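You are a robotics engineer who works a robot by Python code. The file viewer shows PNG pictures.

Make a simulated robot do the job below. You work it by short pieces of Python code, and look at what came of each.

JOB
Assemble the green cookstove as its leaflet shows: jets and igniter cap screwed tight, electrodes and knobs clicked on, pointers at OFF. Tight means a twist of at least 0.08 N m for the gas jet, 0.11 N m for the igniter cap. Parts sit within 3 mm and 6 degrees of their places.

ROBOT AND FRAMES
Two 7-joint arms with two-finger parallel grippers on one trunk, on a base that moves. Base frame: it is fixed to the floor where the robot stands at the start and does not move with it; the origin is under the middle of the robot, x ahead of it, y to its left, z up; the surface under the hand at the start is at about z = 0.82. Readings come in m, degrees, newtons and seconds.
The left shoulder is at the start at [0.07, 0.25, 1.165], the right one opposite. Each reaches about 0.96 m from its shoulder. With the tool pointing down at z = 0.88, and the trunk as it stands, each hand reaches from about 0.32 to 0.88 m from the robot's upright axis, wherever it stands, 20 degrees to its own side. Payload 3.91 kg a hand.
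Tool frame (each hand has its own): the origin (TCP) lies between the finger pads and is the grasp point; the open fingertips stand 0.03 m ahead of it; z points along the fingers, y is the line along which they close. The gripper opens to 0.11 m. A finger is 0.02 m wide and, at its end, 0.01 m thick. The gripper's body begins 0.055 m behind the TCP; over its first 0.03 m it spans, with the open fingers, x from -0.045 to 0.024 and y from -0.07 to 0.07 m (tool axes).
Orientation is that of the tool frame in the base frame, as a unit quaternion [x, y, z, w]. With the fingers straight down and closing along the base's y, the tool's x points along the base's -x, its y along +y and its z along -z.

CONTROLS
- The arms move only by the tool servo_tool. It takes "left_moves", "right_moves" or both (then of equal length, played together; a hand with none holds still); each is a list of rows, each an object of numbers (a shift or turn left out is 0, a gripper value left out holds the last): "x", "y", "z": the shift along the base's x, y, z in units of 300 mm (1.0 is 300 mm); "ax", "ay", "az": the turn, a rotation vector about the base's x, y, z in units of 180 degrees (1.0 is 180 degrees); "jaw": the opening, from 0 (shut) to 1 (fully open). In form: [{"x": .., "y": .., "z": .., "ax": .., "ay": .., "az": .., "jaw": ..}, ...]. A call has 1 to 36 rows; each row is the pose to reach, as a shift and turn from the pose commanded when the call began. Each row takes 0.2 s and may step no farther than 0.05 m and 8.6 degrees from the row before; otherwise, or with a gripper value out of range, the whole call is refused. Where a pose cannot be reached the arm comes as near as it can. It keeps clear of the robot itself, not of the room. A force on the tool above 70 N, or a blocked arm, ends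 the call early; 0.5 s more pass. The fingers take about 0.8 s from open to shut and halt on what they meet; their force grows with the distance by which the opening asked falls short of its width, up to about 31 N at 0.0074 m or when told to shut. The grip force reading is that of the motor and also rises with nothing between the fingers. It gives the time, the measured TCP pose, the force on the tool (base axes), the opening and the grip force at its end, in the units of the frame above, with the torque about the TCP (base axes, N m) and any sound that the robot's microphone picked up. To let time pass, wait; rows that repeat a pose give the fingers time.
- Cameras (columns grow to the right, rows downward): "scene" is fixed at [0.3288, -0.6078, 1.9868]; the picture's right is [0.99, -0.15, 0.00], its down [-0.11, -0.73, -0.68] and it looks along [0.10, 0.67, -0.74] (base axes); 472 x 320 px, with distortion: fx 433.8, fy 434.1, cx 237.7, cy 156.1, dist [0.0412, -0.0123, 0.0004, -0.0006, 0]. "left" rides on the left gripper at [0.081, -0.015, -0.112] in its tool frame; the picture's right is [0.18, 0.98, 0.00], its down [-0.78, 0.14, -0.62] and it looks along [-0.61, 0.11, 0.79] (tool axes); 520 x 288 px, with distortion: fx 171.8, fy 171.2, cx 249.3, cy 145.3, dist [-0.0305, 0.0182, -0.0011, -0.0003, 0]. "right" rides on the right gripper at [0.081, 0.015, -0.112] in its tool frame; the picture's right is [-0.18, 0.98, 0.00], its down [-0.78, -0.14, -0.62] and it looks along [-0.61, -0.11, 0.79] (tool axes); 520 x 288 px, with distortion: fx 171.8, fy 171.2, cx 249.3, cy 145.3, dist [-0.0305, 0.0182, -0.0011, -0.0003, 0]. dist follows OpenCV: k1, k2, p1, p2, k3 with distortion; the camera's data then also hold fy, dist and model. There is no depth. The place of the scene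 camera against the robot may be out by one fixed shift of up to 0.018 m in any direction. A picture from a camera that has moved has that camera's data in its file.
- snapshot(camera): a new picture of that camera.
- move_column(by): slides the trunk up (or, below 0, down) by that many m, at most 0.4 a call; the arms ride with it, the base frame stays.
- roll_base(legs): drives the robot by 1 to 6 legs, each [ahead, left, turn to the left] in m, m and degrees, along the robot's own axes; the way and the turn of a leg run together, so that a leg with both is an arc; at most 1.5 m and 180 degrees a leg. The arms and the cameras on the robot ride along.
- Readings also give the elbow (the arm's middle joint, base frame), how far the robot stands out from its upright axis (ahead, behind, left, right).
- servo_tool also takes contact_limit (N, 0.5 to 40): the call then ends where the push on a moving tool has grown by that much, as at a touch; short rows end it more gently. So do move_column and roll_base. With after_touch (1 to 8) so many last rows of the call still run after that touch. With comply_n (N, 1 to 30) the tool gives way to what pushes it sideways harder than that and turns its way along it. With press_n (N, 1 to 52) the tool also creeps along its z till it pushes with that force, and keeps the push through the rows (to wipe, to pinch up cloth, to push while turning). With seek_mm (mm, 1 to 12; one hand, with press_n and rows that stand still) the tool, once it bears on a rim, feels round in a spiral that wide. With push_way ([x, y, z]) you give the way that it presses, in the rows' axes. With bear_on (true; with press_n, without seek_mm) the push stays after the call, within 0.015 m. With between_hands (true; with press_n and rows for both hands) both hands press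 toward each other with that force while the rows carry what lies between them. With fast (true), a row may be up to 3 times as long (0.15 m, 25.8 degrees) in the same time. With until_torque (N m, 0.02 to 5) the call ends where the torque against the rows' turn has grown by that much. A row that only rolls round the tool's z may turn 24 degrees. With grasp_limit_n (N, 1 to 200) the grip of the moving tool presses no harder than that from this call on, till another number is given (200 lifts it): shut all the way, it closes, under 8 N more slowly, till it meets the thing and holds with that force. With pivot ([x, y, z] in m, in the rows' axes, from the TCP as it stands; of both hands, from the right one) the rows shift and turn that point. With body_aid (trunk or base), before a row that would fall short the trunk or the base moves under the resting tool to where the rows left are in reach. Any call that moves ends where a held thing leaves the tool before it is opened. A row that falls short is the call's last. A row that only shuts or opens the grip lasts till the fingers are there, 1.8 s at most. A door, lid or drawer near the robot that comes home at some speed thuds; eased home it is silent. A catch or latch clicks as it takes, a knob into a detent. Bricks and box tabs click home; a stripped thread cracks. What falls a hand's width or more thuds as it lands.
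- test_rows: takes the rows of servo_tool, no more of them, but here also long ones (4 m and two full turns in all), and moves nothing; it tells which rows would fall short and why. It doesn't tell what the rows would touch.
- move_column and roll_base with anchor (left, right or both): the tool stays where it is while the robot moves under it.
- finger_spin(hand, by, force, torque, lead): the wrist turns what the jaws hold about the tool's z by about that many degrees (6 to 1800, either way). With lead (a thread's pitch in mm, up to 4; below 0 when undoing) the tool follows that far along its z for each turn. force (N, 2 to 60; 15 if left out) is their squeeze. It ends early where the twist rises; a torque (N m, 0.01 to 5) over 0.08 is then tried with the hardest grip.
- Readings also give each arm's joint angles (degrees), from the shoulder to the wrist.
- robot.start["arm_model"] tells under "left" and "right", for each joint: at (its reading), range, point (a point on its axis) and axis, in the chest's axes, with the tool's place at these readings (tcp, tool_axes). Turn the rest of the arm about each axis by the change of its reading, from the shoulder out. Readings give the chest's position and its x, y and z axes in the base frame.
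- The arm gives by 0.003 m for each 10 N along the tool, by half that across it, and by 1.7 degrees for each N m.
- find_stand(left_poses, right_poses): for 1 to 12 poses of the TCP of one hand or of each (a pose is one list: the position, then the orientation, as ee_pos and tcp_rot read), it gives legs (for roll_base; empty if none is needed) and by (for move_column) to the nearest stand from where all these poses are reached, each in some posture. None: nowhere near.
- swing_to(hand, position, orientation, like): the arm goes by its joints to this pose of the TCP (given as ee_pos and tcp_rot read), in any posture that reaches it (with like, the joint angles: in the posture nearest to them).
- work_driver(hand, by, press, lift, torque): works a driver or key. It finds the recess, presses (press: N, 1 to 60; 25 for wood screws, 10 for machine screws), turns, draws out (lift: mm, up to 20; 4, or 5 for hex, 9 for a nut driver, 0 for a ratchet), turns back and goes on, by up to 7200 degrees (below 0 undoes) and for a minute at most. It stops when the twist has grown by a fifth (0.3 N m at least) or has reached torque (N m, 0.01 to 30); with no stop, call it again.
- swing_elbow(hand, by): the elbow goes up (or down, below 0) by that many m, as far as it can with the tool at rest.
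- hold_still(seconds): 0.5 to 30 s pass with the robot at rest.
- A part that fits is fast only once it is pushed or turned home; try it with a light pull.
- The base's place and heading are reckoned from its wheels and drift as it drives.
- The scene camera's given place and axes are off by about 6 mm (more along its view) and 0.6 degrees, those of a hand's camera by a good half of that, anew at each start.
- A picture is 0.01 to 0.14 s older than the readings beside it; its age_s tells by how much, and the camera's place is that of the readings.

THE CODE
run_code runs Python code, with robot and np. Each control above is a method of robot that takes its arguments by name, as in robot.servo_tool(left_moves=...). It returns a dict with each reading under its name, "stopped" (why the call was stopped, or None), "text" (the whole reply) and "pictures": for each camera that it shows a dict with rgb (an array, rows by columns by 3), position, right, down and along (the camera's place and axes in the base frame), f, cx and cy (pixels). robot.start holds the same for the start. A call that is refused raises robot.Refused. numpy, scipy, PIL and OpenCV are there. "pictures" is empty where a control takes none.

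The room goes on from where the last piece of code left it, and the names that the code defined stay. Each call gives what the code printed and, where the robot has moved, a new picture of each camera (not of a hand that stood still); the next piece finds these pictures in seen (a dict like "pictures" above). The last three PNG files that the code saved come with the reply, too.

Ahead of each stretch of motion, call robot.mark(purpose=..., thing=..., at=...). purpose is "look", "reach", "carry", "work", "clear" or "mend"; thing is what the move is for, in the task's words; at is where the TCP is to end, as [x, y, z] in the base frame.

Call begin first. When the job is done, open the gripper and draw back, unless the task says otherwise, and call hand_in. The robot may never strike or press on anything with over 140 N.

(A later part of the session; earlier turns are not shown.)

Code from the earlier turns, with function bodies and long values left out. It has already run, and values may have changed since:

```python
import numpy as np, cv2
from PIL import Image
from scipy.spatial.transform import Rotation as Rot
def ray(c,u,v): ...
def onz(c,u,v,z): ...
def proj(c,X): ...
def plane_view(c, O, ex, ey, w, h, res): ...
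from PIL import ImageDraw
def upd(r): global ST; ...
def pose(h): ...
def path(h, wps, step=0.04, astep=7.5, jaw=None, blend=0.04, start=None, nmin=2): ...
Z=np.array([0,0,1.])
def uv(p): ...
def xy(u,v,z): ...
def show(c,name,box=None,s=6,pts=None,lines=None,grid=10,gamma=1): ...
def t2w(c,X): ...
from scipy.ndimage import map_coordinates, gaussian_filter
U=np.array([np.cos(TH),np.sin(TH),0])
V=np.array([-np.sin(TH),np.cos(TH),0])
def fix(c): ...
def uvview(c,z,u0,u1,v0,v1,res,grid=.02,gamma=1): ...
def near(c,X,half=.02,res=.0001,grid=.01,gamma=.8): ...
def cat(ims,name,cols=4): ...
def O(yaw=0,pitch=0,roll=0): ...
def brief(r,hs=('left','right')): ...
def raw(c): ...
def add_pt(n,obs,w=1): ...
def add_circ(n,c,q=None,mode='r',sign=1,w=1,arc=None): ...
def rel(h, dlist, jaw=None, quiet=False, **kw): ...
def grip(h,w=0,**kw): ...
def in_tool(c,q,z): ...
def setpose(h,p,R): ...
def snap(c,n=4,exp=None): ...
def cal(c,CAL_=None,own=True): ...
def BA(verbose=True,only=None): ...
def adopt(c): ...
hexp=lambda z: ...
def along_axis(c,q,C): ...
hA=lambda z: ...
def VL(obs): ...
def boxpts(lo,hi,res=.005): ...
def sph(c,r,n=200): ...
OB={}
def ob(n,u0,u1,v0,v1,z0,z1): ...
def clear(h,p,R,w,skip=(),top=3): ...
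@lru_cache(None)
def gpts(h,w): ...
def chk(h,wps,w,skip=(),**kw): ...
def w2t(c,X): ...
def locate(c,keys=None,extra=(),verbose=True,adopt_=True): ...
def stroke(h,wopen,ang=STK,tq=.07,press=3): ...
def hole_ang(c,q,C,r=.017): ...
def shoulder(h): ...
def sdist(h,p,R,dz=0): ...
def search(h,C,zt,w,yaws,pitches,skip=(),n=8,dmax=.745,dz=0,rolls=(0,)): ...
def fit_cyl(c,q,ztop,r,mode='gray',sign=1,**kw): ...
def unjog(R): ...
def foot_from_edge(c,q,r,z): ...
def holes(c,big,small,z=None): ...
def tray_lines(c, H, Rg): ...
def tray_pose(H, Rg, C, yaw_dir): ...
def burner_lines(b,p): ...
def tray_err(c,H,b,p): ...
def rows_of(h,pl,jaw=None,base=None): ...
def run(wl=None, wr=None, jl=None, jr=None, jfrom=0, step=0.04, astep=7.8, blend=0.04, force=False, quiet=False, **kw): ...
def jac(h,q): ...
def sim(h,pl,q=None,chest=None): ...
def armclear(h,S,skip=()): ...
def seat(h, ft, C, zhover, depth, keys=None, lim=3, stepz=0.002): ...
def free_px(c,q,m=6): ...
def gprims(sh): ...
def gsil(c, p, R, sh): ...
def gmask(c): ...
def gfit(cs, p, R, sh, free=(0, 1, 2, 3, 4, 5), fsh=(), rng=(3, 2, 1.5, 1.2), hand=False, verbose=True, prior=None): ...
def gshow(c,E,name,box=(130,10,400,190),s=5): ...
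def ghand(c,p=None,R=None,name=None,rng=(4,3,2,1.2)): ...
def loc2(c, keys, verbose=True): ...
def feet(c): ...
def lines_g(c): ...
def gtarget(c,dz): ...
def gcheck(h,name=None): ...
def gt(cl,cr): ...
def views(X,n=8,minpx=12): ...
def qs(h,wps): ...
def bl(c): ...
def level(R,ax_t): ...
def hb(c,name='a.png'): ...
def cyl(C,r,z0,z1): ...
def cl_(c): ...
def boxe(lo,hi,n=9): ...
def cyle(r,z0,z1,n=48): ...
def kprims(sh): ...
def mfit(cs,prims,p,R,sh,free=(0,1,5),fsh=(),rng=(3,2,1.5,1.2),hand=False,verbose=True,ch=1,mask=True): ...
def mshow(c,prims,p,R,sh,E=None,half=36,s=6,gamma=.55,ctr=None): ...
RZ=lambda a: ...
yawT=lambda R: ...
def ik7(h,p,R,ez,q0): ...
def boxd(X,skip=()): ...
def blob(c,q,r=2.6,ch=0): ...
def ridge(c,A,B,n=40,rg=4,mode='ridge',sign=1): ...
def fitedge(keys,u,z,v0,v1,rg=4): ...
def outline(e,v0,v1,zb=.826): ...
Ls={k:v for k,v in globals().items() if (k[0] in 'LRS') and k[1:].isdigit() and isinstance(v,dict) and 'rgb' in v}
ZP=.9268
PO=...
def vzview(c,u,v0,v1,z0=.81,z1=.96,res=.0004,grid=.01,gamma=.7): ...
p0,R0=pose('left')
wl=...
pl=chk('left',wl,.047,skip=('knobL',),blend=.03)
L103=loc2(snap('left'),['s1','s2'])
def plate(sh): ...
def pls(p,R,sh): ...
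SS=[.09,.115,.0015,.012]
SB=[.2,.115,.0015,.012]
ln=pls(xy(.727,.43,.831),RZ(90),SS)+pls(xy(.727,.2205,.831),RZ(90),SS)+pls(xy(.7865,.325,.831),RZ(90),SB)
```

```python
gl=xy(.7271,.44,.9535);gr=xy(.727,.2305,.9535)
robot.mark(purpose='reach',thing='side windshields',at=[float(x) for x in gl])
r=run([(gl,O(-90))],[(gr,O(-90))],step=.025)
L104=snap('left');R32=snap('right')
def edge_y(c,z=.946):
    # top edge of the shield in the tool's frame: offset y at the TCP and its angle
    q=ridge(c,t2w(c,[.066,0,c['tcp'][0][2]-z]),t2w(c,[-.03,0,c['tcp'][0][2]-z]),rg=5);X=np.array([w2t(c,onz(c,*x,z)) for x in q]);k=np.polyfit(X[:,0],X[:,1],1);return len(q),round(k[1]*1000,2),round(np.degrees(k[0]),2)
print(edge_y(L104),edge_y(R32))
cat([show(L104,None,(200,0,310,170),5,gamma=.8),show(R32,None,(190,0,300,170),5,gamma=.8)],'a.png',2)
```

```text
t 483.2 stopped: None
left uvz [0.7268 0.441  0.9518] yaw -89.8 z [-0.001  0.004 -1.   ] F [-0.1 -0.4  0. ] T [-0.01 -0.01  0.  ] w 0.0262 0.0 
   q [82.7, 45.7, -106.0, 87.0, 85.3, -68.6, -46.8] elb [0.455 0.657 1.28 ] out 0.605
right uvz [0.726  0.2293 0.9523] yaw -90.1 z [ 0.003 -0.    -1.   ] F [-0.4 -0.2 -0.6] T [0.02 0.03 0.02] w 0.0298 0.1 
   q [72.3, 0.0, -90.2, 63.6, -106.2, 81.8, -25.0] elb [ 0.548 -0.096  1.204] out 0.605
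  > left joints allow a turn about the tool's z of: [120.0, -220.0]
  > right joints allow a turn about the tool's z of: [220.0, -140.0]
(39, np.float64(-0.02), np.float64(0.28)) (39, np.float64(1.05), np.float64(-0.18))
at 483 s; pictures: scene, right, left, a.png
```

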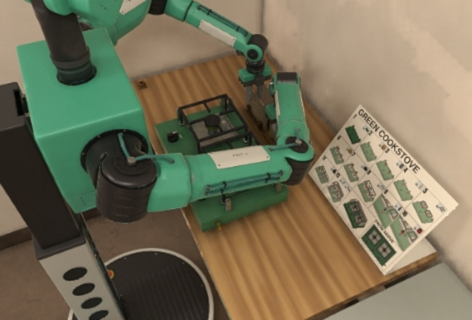

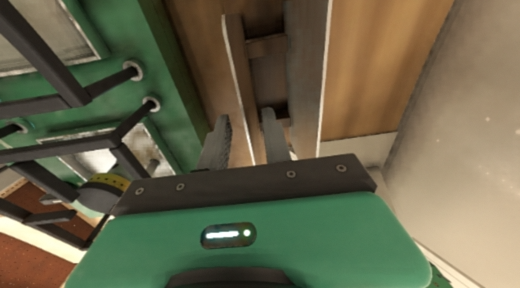

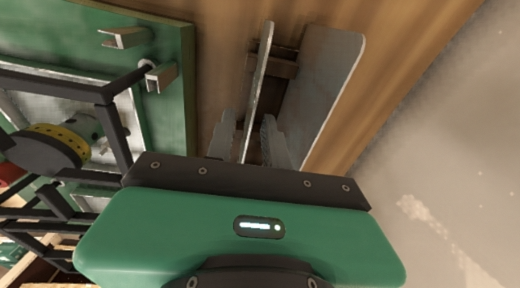

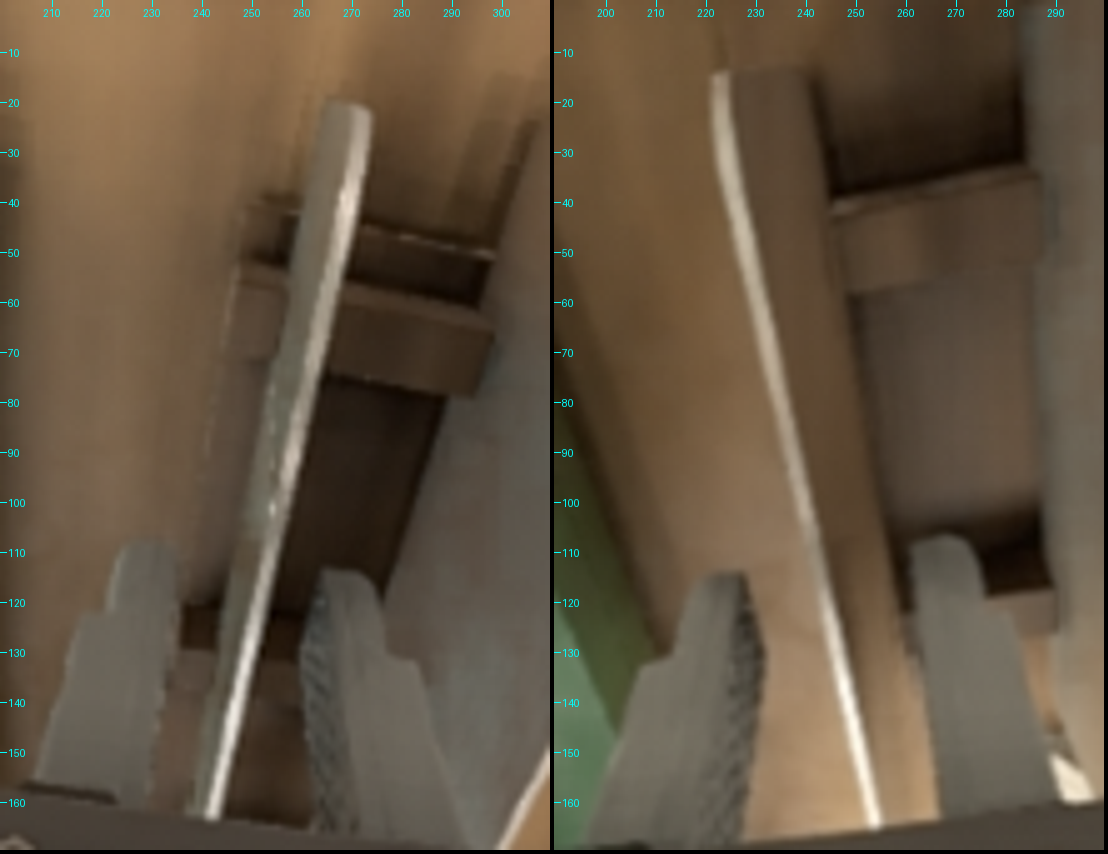

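```python
def steps(c,A,B,rg=4,n=30,sign=0,ch='gray'):
    X=A+np.linspace(0,1,n)[:,None]*(B-A);q=proj(c,X);t=np.gradient(q,axis=0);nn=np.c_[t[:,1],-t[:,0]];nn/=np.linalg.norm(nn,axis=1)[:,None]
    s=np.arange(-rg-.5,rg+.51,.1);Y=q[:,None]+s[None,:,None]*nn[:,None];a=np.asarray(c['rgb'],float)
    pr=np.stack([map_coordinates(a[...,k],[Y[...,1],Y[...,0]],order=3,mode='nearest') for k in range(3)],-1).mean(0);g=np.linalg.norm(pr[10:]-pr[:-10],axis=1)
    j=g.argmax();return q.mean(0)+s[5:-5][j]*nn.mean(0),round(float(s[5:-5][j]),2),round(float(g[j]),1)
for c,v,sg in((L104,.43,-1),(R32,.2205,1)):
    ims=[]
    for ub in(.727,.730,.733):
        Rr=Rot.from_rotvec(V*np.arctan2(.727-ub,.115))*RZ(90);ims.append(show(c,None,(245,10,290,110) if sg<0 else (213,5,258,105),8,lines=pls(xy(ub,v,.831),Rr,SS),gamma=.7))
    ims.append(show(c,None,(245,10,290,110) if sg<0 else (213,5,258,105),8,gamma=.7));cat(ims,'a.png' if sg<0 else 'b.png',4)
```

```text
at 483 s; pictures: a.png, b.png
```

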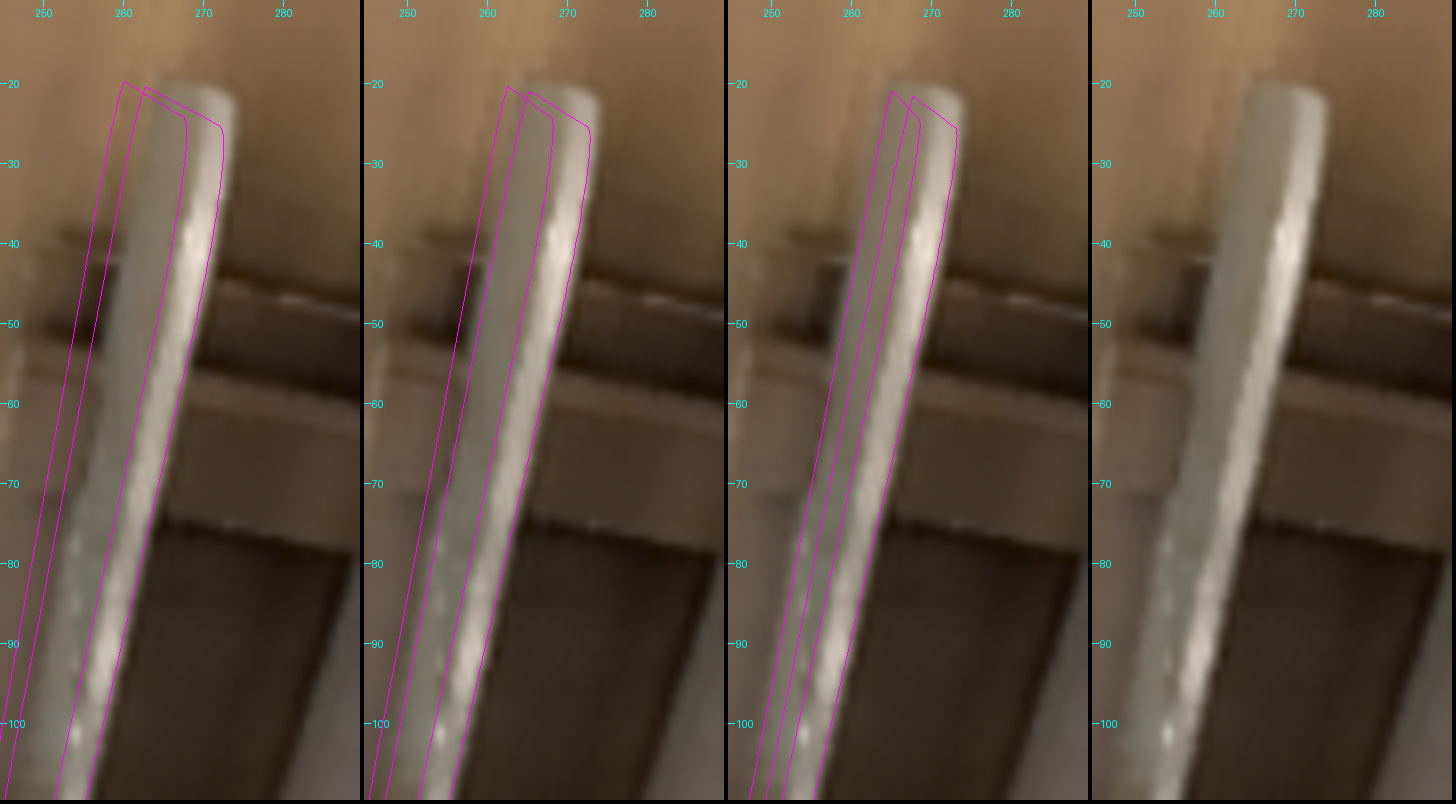

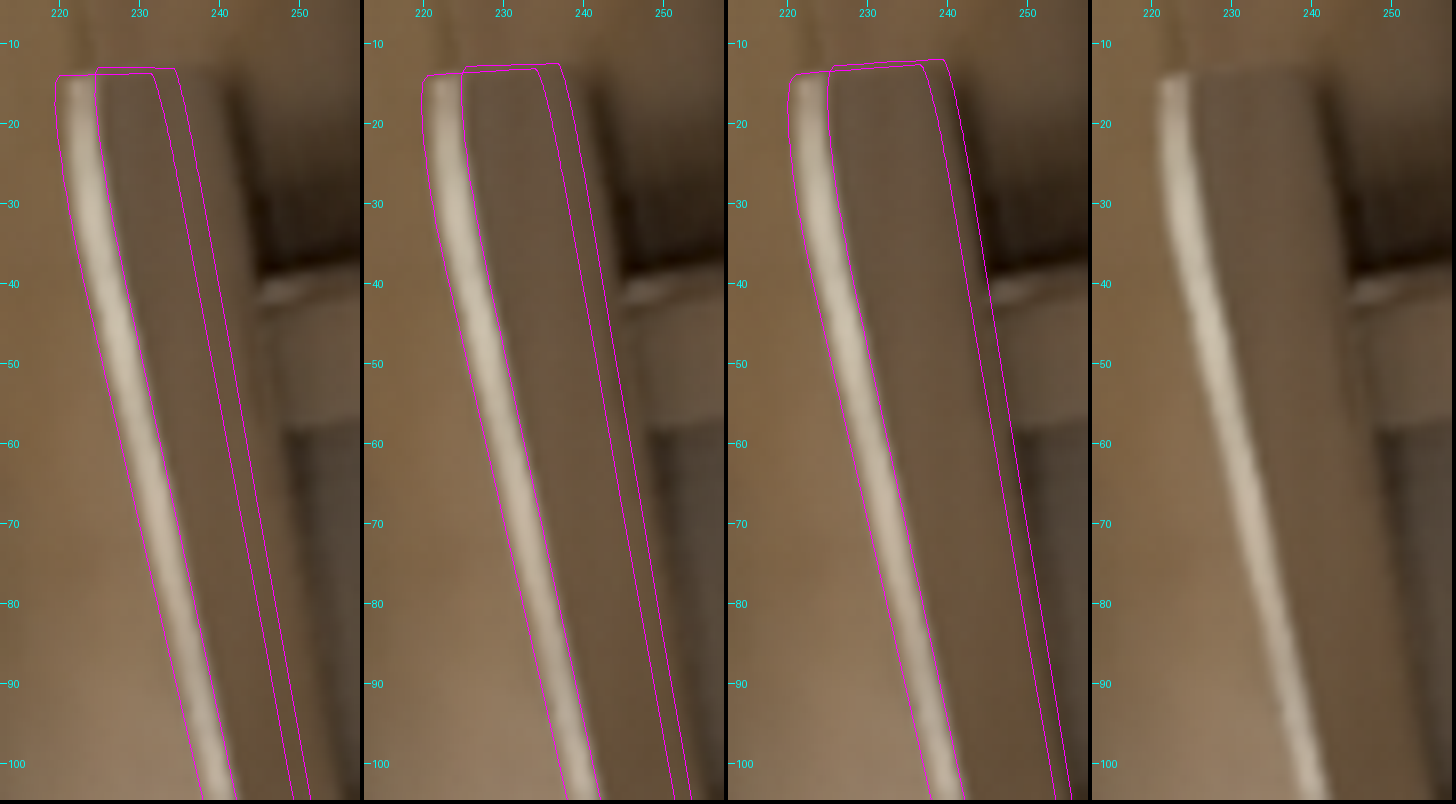

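```python
def rw(d,jaw=None):
    w=xy(*d)/.3;r=dict(x=float(w[0]),y=float(w[1]),z=float(w[2]))
    if jaw is not None: r['jaw']=jaw/.11
    return r
r=upd(robot.servo_tool(left_moves=[rw((.003,0,0),.022),rw((.0048,0,0),.018),rw((.0048,0,0),0)],right_moves=[rw((.0035,0,0),.024),rw((.0057,0,0),.018),rw((.0057,0,0),0)],grasp_limit_n=200));brief(r)
L105=snap('left');R33=snap('right')
cat([show(L105,None,(200,0,310,170),5,gamma=.8),show(R33,None,(190,0,300,170),5,gamma=.8)],'a.png',2)
```

```text
t 484.3 stopped: None
left uvz [0.7317 0.4395 0.9514] yaw -89.7 z [ 0.005 -0.004 -1.   ] F [-0.3  0.6  0.5] T [ 0.01 -0.01  0.04] w 0.0017 31.0 
   q [82.4, 45.0, -106.2, 85.7, 85.6, -67.7, -47.5] elb [0.461 0.653 1.283] out 0.602
right uvz [0.7332 0.2296 0.952 ] yaw -90.2 z [ 0.  0. -1.] F [-0.2 -0.4  1.8] T [ 0.02 -0.02  0.  ] w 0.0019 30.6 
   q [72.0, -0.8, -90.3, 61.4, -106.1, 81.4, -26.5] elb [ 0.547 -0.093  1.207] out 0.602
  > left joints allow a turn about the tool's z of: [120.0, -220.0]
  > right joints allow a turn about the tool's z of: [220.0, -140.0]
at 484 s; pictures: scene, right, left, a.png
```

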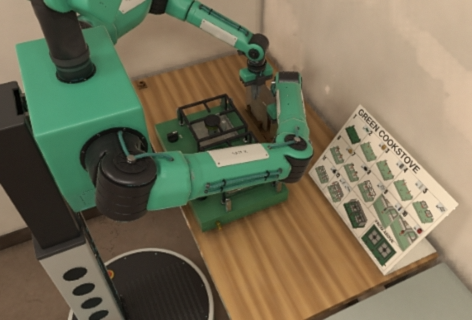

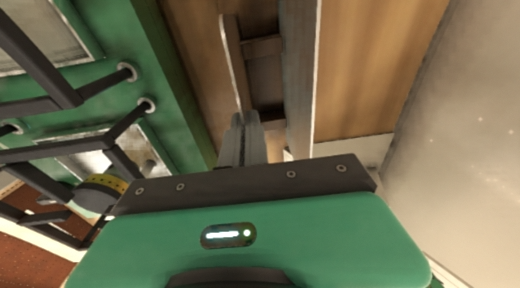

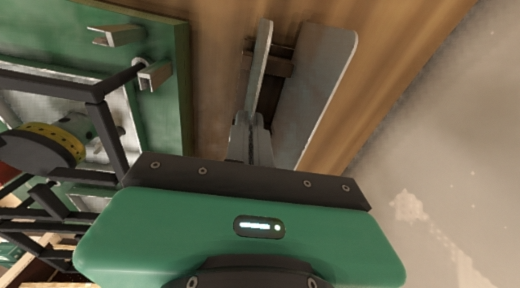

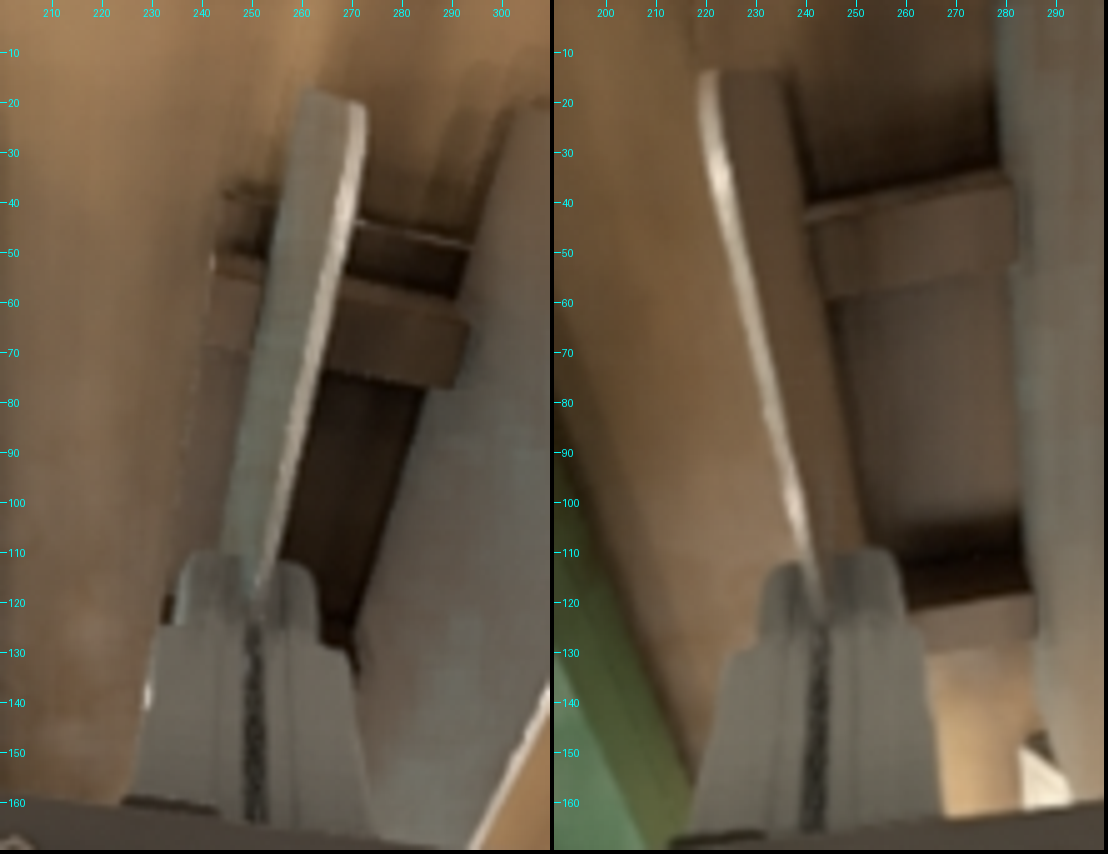

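```python
for k in('sideL','sideR'): OB.pop(k,None)
ob('rack',.71,.81,.14,.49,.8,.857)
def plclear(pl,cx,L,zb,skip=()):
    out=[]
    for i,(p,R) in enumerate(pl):
        out.append(min(boxd(p+R.apply([cx+x,0,zb]),skip) for x in np.linspace(-L,L,41)))
    return out
pl0=pose('left');pr0=pose('right')
wl=[(pl0[0]+[0,0,.125],pl0[1]),(xy(.67,.465,1.10),O(-62)),(xy(.523,.492,1.10),O(0)),(xy(.523,.4899,1.055),O(.1))]
wr=[(pr0[0]+[0,0,.125],pr0[1]),(xy(.67,.15,1.10),O(-62)),(xy(.5243,.040,1.10),O(0)),(xy(.5243,.0421,1.055),O(.1))]
n=max(len(path(h,w,.035,blend=.025)) for h,w in(('left',wl),('right',wr)))
for h,w in(('left',wl),('right',wr)):
    pl=path(h,w,.035,blend=.025,nmin=n);print(plclear(pl,-.01,.09,.121,('rack',)));print([uv(p).round(4).tolist() for p,R in pl[:4]])
print(robot.test_rows(left_moves=rows_of('left',path('left',wl,.035,blend=.025,nmin=n)),right_moves=rows_of('right',path('right',wr,.035,blend=.025,nmin=n)))['text'])
```

```text
[(0.049, 'back'), (0.049, 'back'), (0.049, 'back'), (0.0516, 'back'), (0.0548, 'back'), (0.0603, 'pBL'), (0.054, 'gL'), (0.0406, 'gL'), (0.0286, 'gL'), (0.0212, 'gL'), (0.0191, 'gL'), (0.019, 'gL'), (0.019, 'gL'), (0.0191, 'gL'), (0.022, 'gL'), (0.0288, 'gL'), (0.0236, 'pFL'), (0.008, 'pFL')]
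[[0.7328, 0.4398, 0.9706], [0.7328, 0.4398, 1.0052], [0.7328, 0.4398, 1.0398], [0.7303, 0.4408, 1.0702]]
[(0.0475, 'leaf0'), (0.0507, 'back'), (0.0507, 'back'), (0.0533, 'back'), (0.057, 'back'), (0.0561, 'gR'), (0.0311, 'gR'), (0.0184, 'gR'), (0.019, 'gR'), (0.019, 'gR'), (0.019, 'gR'), (0.019, 'gR'), (0.019, 'gR'), (0.019, 'gR'), (0.019, 'gR'), (0.027, 'gR'), (0.0236, 'pFR'), (0.008, 'pFR')]
[[0.7324, 0.2291, 0.9711], [0.7324, 0.2291, 1.0058], [0.7324, 0.2291, 1.0405], [0.7298, 0.2258, 1.0708]]
every row is in reach
at 484 s; pictures: scene
```

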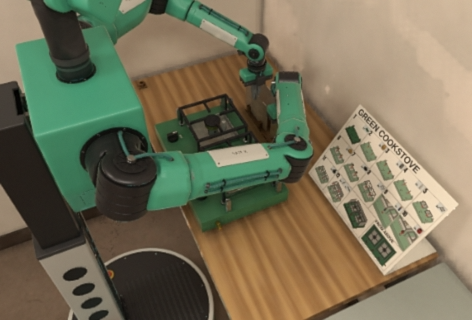

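```python
robot.mark(purpose='carry',thing='side windshields',at=[float(x) for x in wl[-1][0]])
r=run(wl,wr,step=.035,blend=.025)
L106=snap('left');R34=snap('right')
def post(k):
    d=dict(FL=U,SL=-U,BL=-V,FR=U,SR=-U,BR=V)[k];n=np.cross(Z,d);P=PO[k]
    return [np.array([P+d*.011+n*.0043,P+n*.0043,P-n*.0043,P+d*.011-n*.0043]),np.array([P+n*.0045,P-d*.0036+n*.0045,P-d*.0036-n*.0045,P-n*.0045])]
show(L106,'a.png',s=3,grid=20,gamma=.8,lines=post('FL')+post('SL')+post('BL'));show(R34,'b.png',s=3,grid=20,gamma=.8,lines=post('FR')+post('SR')+post('BR'))
```

```text
t 488.4 stopped: None
left uvz [0.5216 0.4902 1.0559] yaw -0.2 z [-0.008 -0.003 -1.   ] F [ 0.  -0.2 -0.7] T [-0.03  0.02  0.01] w 0.0017 31.3 
   q [91.0, 75.2, -105.6, 127.5, 81.5, -78.4, 52.9] elb [0.287 0.767 1.327] out 0.709
right uvz [0.5246 0.0428 1.056 ] yaw 0.0 z [-0.005 -0.003 -1.   ] F [ 0.3  0.7 -0.5] T [-0.01  0.01  0.  ] w 0.0019 31.1 
   q [77.4, 34.8, -90.4, 124.1, -102.8, 89.5, -90.5] elb [ 0.5   -0.328  1.256] out 0.709
  > left joints allow a turn about the tool's z of: [220.0, -120.0]
  > right joints allow a turn about the tool's z of: [270.0, -80.0]
at 488 s; pictures: scene, right, left, a.png, b.png
```

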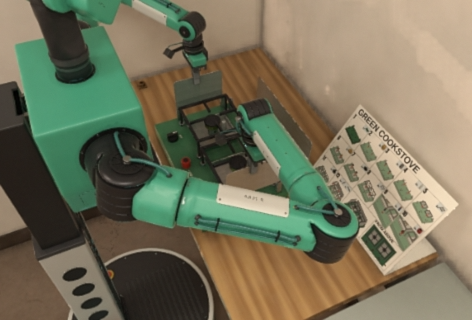

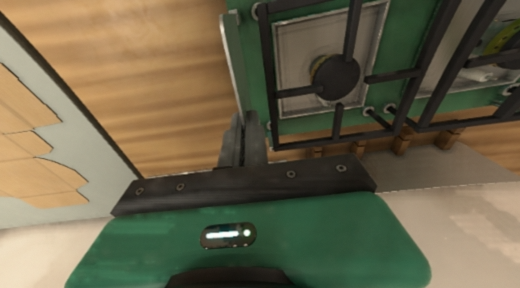

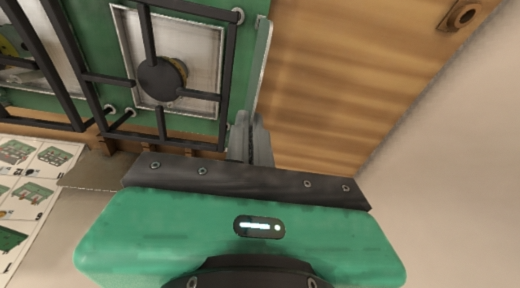

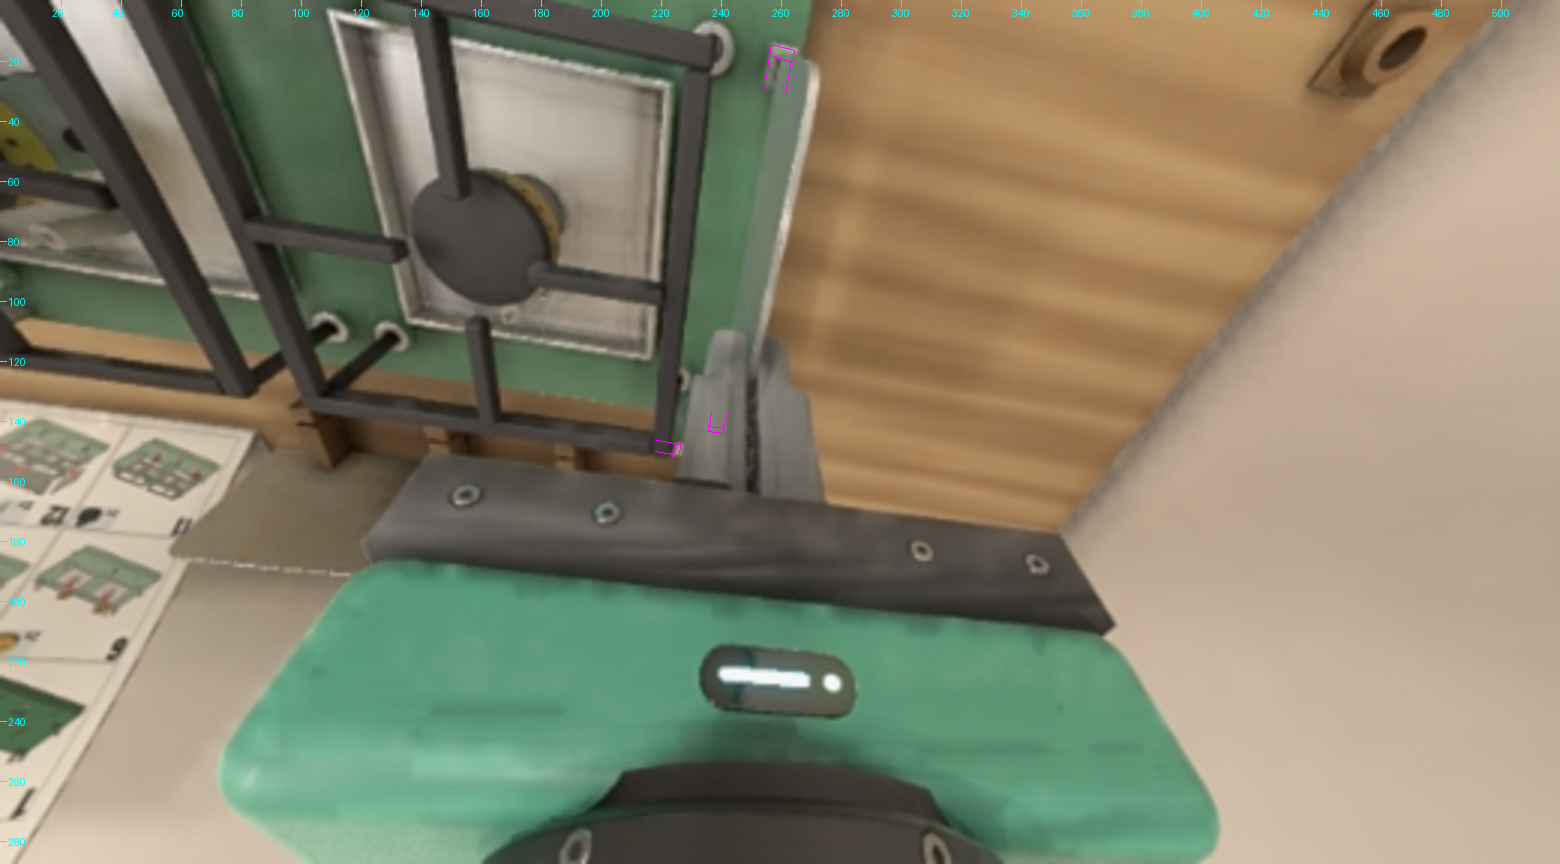

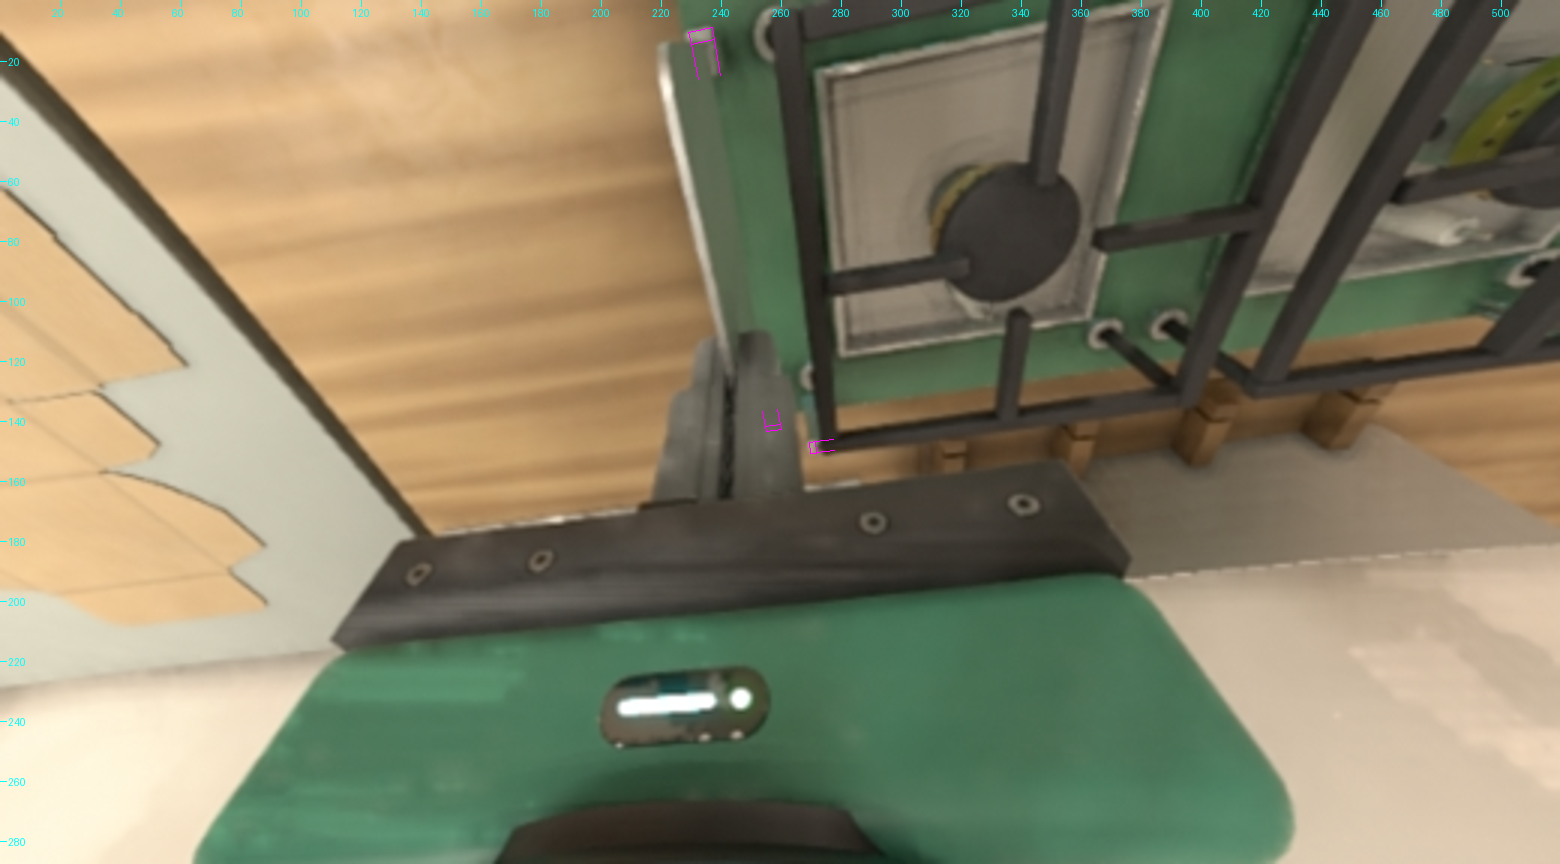

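```python
L106=loc2(L106,['s2','s3','s5']);R34=loc2(R34,['s2','s3','s8'])
def onplane(c,q,y):
    o,d=ray(c,*q);o=w2t(c,o);d=c['tcp'][1].inv().apply(d);return o+d*(y-o[1])/d[1]
def ontz(c,q,z):
    o,d=ray(c,*q);o=w2t(c,o);d=c['tcp'][1].inv().apply(d);return o+d*(z-o[2])/d[2]
for c,sy in((L105,-1),(L106,-1),(R33,1),(R34,1)):
    zt=.0058;out=[]
    q=ridge(c,t2w(c,[.066,0,zt]),t2w(c,[.02,0,zt]),rg=5);X=np.array([ontz(c,x,zt) for x in q]);k=np.polyfit(X[:,0],X[:,1],1);out.append(('top y0,y80',round(k[1]*1e3,2),round((k[1]+k[0]*.08)*1e3,2)))
    for xa,xb in((.066,.045),(.04,.015)):
        q,s,g=steps(c,t2w(c,[xa,sy*.0011,.1208]),t2w(c,[xb,sy*.0011,.1208]),rg=3);out.append(('bot',(ontz(c,q,.1208)[:2]*1e3).round(2).tolist(),g))
    for za,zb in((.02,.04),(.05,.075),(.08,.105)):
        q,s,g=steps(c,t2w(c,[.0805,sy*.0003,za]),t2w(c,[.0805,sy*.0003,zb]),rg=4,n=12);out.append(('end',(ontz(c,q,(za+zb)/2)[0]*1e3).round(2),g))
    print(out)
cat([show(L106,None,(245,5,281,41),20,gamma=.8,lines=post('FL'),grid=5),show(L106,None,(245,5,281,41),20,gamma=.8,grid=5),show(R34,None,(213,1,249,37),20,gamma=.8,lines=post('FR'),grid=5),show(R34,None,(213,1,249,37),20,gamma=.8,grid=5)],'a.png',2)
```

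```text
loc2 [28, 33, 17] shift [ 0.2 -0.5  0.5] rot [-0.04 -0.01  0.08] rms 0.13
loc2 [32, 34, 23] shift [ 0.2  0.8 -0. ] rot [ 0.01  0.   -0.06] rms 0.13
[('top y0,y80', np.float64(0.05), np.float64(0.03)), ('bot', [55.59, -1.82], 50.2), ('bot', [27.64, -1.49], 29.6), ('end', np.float64(81.75), 39.1), ('end', np.float64(81.56), 23.4), ('end', np.float64(81.42), 14.6)]
[('top y0,y80', np.float64(0.17), np.float64(-0.39)), ('bot', [55.6, -1.46], 21.2), ('bot', [27.64, -1.62], 14.6), ('end', np.float64(81.7), 54.2), ('end', np.float64(83.07), 20.6), ('end', np.float64(83.34), 92.4)]
[('top y0,y80', np.float64(-0.05), np.float64(-0.4)), ('bot', [55.62, 1.22], 17.0), ('bot', [27.65, 1.35], 20.3), ('end', np.float64(81.33), 8.0), ('end', np.float64(81.53), 10.3), ('end', np.float64(81.63), 10.7)]
[('top y0,y80', np.float64(-0.16), np.float64(-0.37)), ('bot', [55.61, 1.57], 10.0), ('bot', [27.65, 1.6], 7.1), ('end', np.float64(81.39), 17.2), ('end', np.float64(81.59), 37.8), ('end', np.float64(81.7), 54.2)]
at 488 s; pictures: a.png
```

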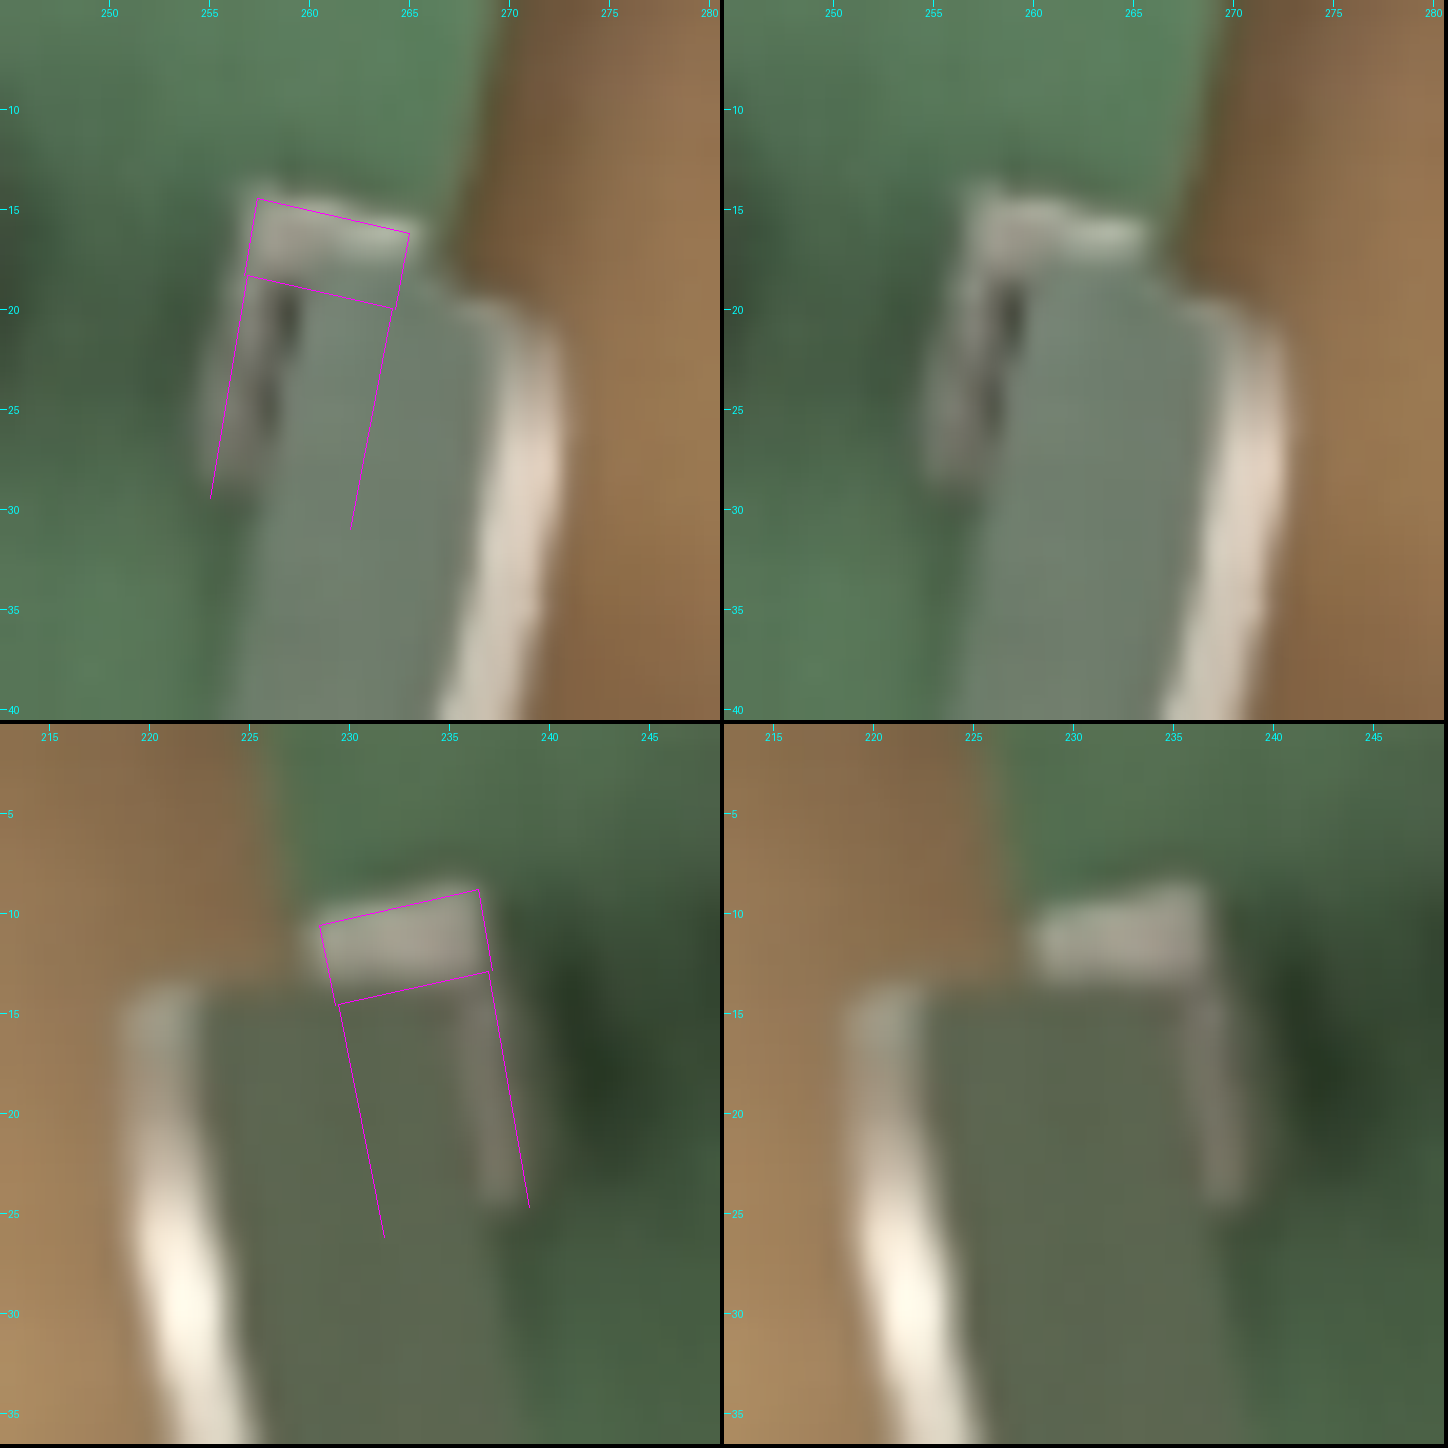

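```python
SHH=dict(left=(np.array([-.0087,-.0004,.1208]),np.array([-.005,-.003,1.])),right=(np.array([-.0082,.0003,.1208]),np.array([.005,.003,1.])))
def shpose(h,A,B,z):
    # tool pose that stands the held shield upright with its foot centred between posts A (near) and B, foot at height z
    b,ax=SHH[h];ax=ax/np.linalg.norm(ax);ex=np.array([1.,0,0]);ex=ex-ax*(ex@ax);ex/=np.linalg.norm(ex);Rt=np.c_[ex,np.cross(ax,ex),ax]
    wx=PO[A]-PO[B];wx/=np.linalg.norm(wx);Rw=np.c_[wx,np.cross(-Z,wx),-Z];R=Rot.from_matrix(Rw@Rt.T)
    C=(PO[A]+PO[B])/2;C[2]=z;return C-R.apply(b),R
def sherr(c,A,B):
    h=c['hand'];b,ax=SHH[h];L=np.linalg.norm(PO[A]-PO[B])/2
    print(h,'near',(uv(t2w(c,b+[L,0,0])-PO[A])*1e3).round(1),'far',(uv(t2w(c,b-[L,0,0])-PO[B])*1e3).round(1),'axis',uv(c['tcp'][1].apply(ax)).round(4))
sherr(L106,'FL','SL');sherr(R34,'FR','SR')
tl=shpose('left','FL','SL',ZP-.003);tr=shpose('right','FR','SR',ZP-.003)
robot.mark(purpose='carry',thing='side windshields',at=[float(x) for x in tl[0]-[0,0,.047]])
r=run([(tl[0]+[0,0,.006],tl[1]),tl],[(tr[0]+[0,0,.006],tr[1]),tr],step=.004,astep=1,blend=0,contact_limit=3)
L107=loc2(snap('left'),['s2','s3','s5']);R35=loc2(snap('right'),['s2','s3','s8']);sherr(L107,'FL','SL');sherr(R35,'FR','SR')
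def pv(cl,cr): cat([show(cl,None,(245,5,281,41),14,gamma=.8,lines=post('FL'),grid=5),show(cl,None,(245,5,281,41),14,gamma=.8,grid=5),show(cr,None,(213,1,249,37),14,gamma=.8,lines=post('FR'),grid=5),show(cr,None,(213,1,249,37),14,gamma=.8,grid=5)],'a.png',2)
pv(L107,R35)
```

```text
left near [-2.6 -0.5  9.4] far [-2.6 -1.3  7.7] axis [-0.0043 -0.0062 -1.    ]
right near [-0.8  1.1  8.6] far [-0.8  0.8  7.9] axis [-0.0091  0.0005 -1.    ]
t 489.7 stopped: None
left uvz [0.5232 0.4901 1.0447] yaw -0.2 z [ 0.     0.002 -1.   ] F [ 0.2  0.4 -1.1] T [ 0.02 -0.02 -0.05] w 0.0017 31.0 
   q [89.7, 74.8, -106.1, 127.0, 79.5, -76.9, 53.1] elb [0.287 0.766 1.323] out 0.708
right uvz [0.5252 0.0412 1.0443] yaw 0.0 z [ 0.004  0.001 -1.   ] F [ 0.5  1.  -1.1] T [-0.01  0.01 -0.02] w 0.0019 31.0 
   q [76.4, 35.1, -91.3, 124.0, -104.8, 88.6, -90.8] elb [ 0.497 -0.329  1.251] out 0.708
  > left joints allow a turn about the tool's z of: [220.0, -120.0]
  > right joints allow a turn about the tool's z of: [270.0, -80.0]
loc2 [31, 35, 18] shift [ 0.5 -0.3  0.1] rot [-0.02 -0.01  0.07] rms 0.12
loc2 [37, 33, 18] shift [0.5 0.3 0.2] rot [ 0.01 -0.02 -0.05] rms 0.15
left near [ 0.7  0.3 -2.9] far [ 0.7 -0.4 -2.7] axis [ 0.0064 -0.0016 -1.    ]
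right near [ 0.7 -0.  -3.4] far [ 0.7 -0.3 -2.5] axis [-0.0003  0.0041 -1.    ]
at 490 s; pictures: scene, right, left, a.png
```

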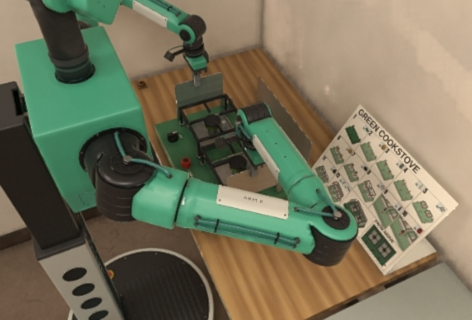

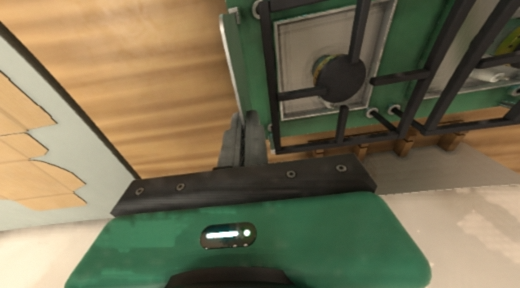

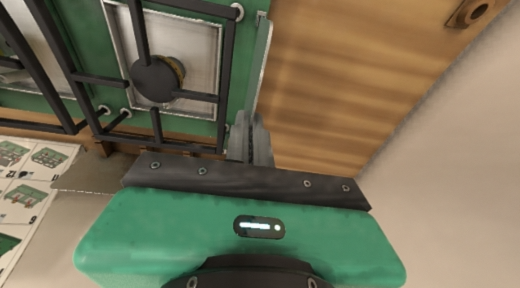

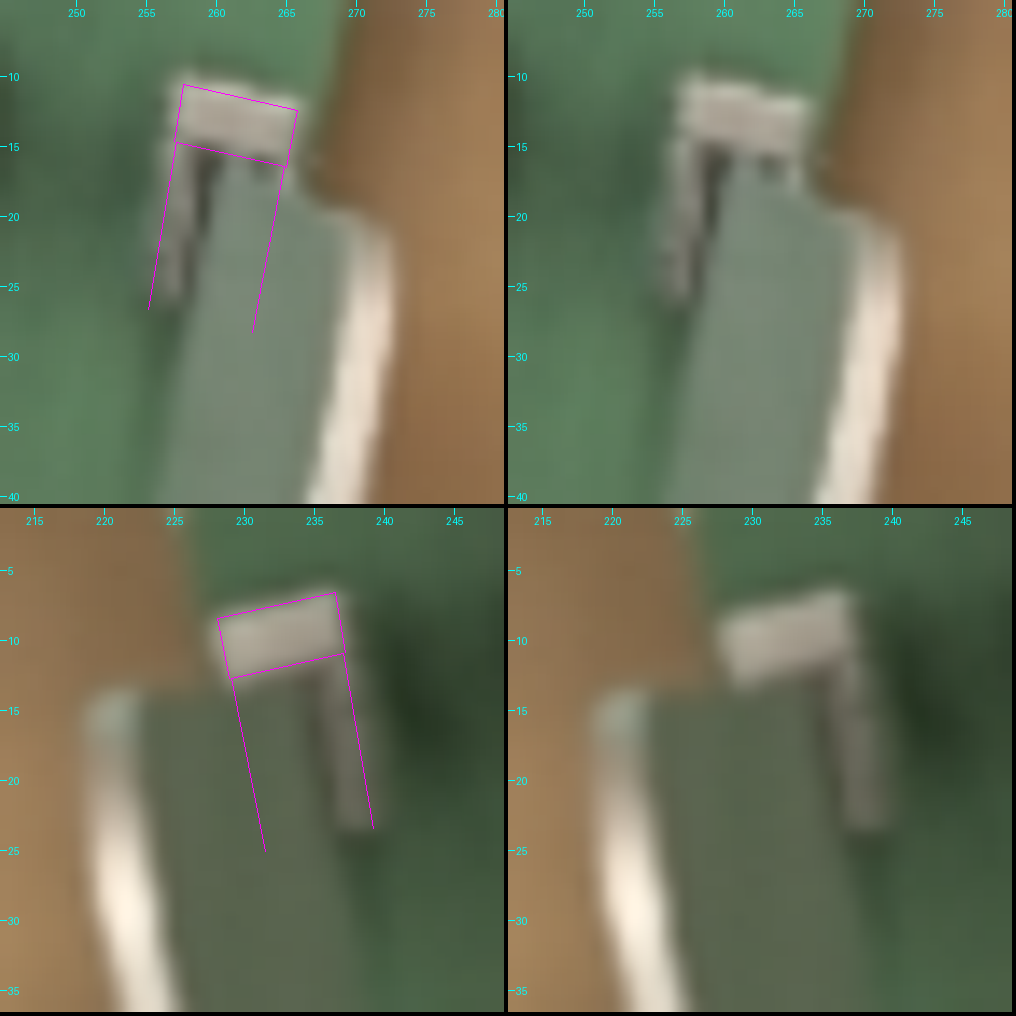

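```python
zs=[.002,.005,.008,.012,.017,.023,.029,.035,.040,.043,.045,.047,.049,.051]
r=upd(robot.servo_tool(left_moves=[rw((-.0007,0,-z)) for z in zs],right_moves=[rw((-.0006,.0001,-z)) for z in zs],contact_limit=4));brief(r)
L108=loc2(snap('left'),['s2','s3']);R36=loc2(snap('right'),['s2','s3']);sherr(L108,'FL','SL');sherr(R36,'FR','SR');pv(L108,R36)
```

```text
t 492.4 stopped: stopped in row 11 (right hand): the force on the tool changed by as much as was asked; the commanded pose now lies on the row's line, as far along as the tool got
left uvz [0.5234 0.4897 1.0039] yaw -0.1 z [ 0.  0. -1.] F [ 0.1 -0.1 -1.4] T [-0.06 -0.03  0.05] w 0.0017 30.7 
   q [89.1, 73.3, -111.7, 125.3, 76.0, -71.8, 54.1] elb [0.299 0.766 1.317] out 0.707
right uvz [0.5243 0.0419 1.0044] yaw -0.1 z [ 0.008  0.001 -1.   ] F [ 1.4  1.2 -0.3] T [ 0.03 -0.03 -0.08] w 0.0019 31.3 
   q [73.3, 34.8, -93.7, 122.4, -109.3, 86.2, -91.2] elb [ 0.492 -0.329  1.227] out 0.707
  > left joints allow a turn about the tool's z of: [220.0, -120.0]
  > right joints allow a turn about the tool's z of: [280.0, -80.0]
  > stopped in row 11 (right hand): the force on the tool changed by as much as was asked; the commanded pose now lies on the row's line, as far along as the tool got
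loc2 [32, 31] shift [1.  0.1 0.4] rot [-0.01 -0.02  0.04] rms 0.12
loc2 [37, 22] shift [ 0.3  0.  -0.1] rot [-0.02  0.   -0.01] rms 0.21
left near [  0.7   0.3 -43.9] far [  0.7  -0.3 -43.8] axis [ 0.0054 -0.0031 -1.    ]
right near [ -0.    0.6 -43.6] far [ -0.    0.2 -42.2] axis [ 0.0024  0.0048 -1.    ]
at 492 s; pictures: scene, right, left, a.png
```

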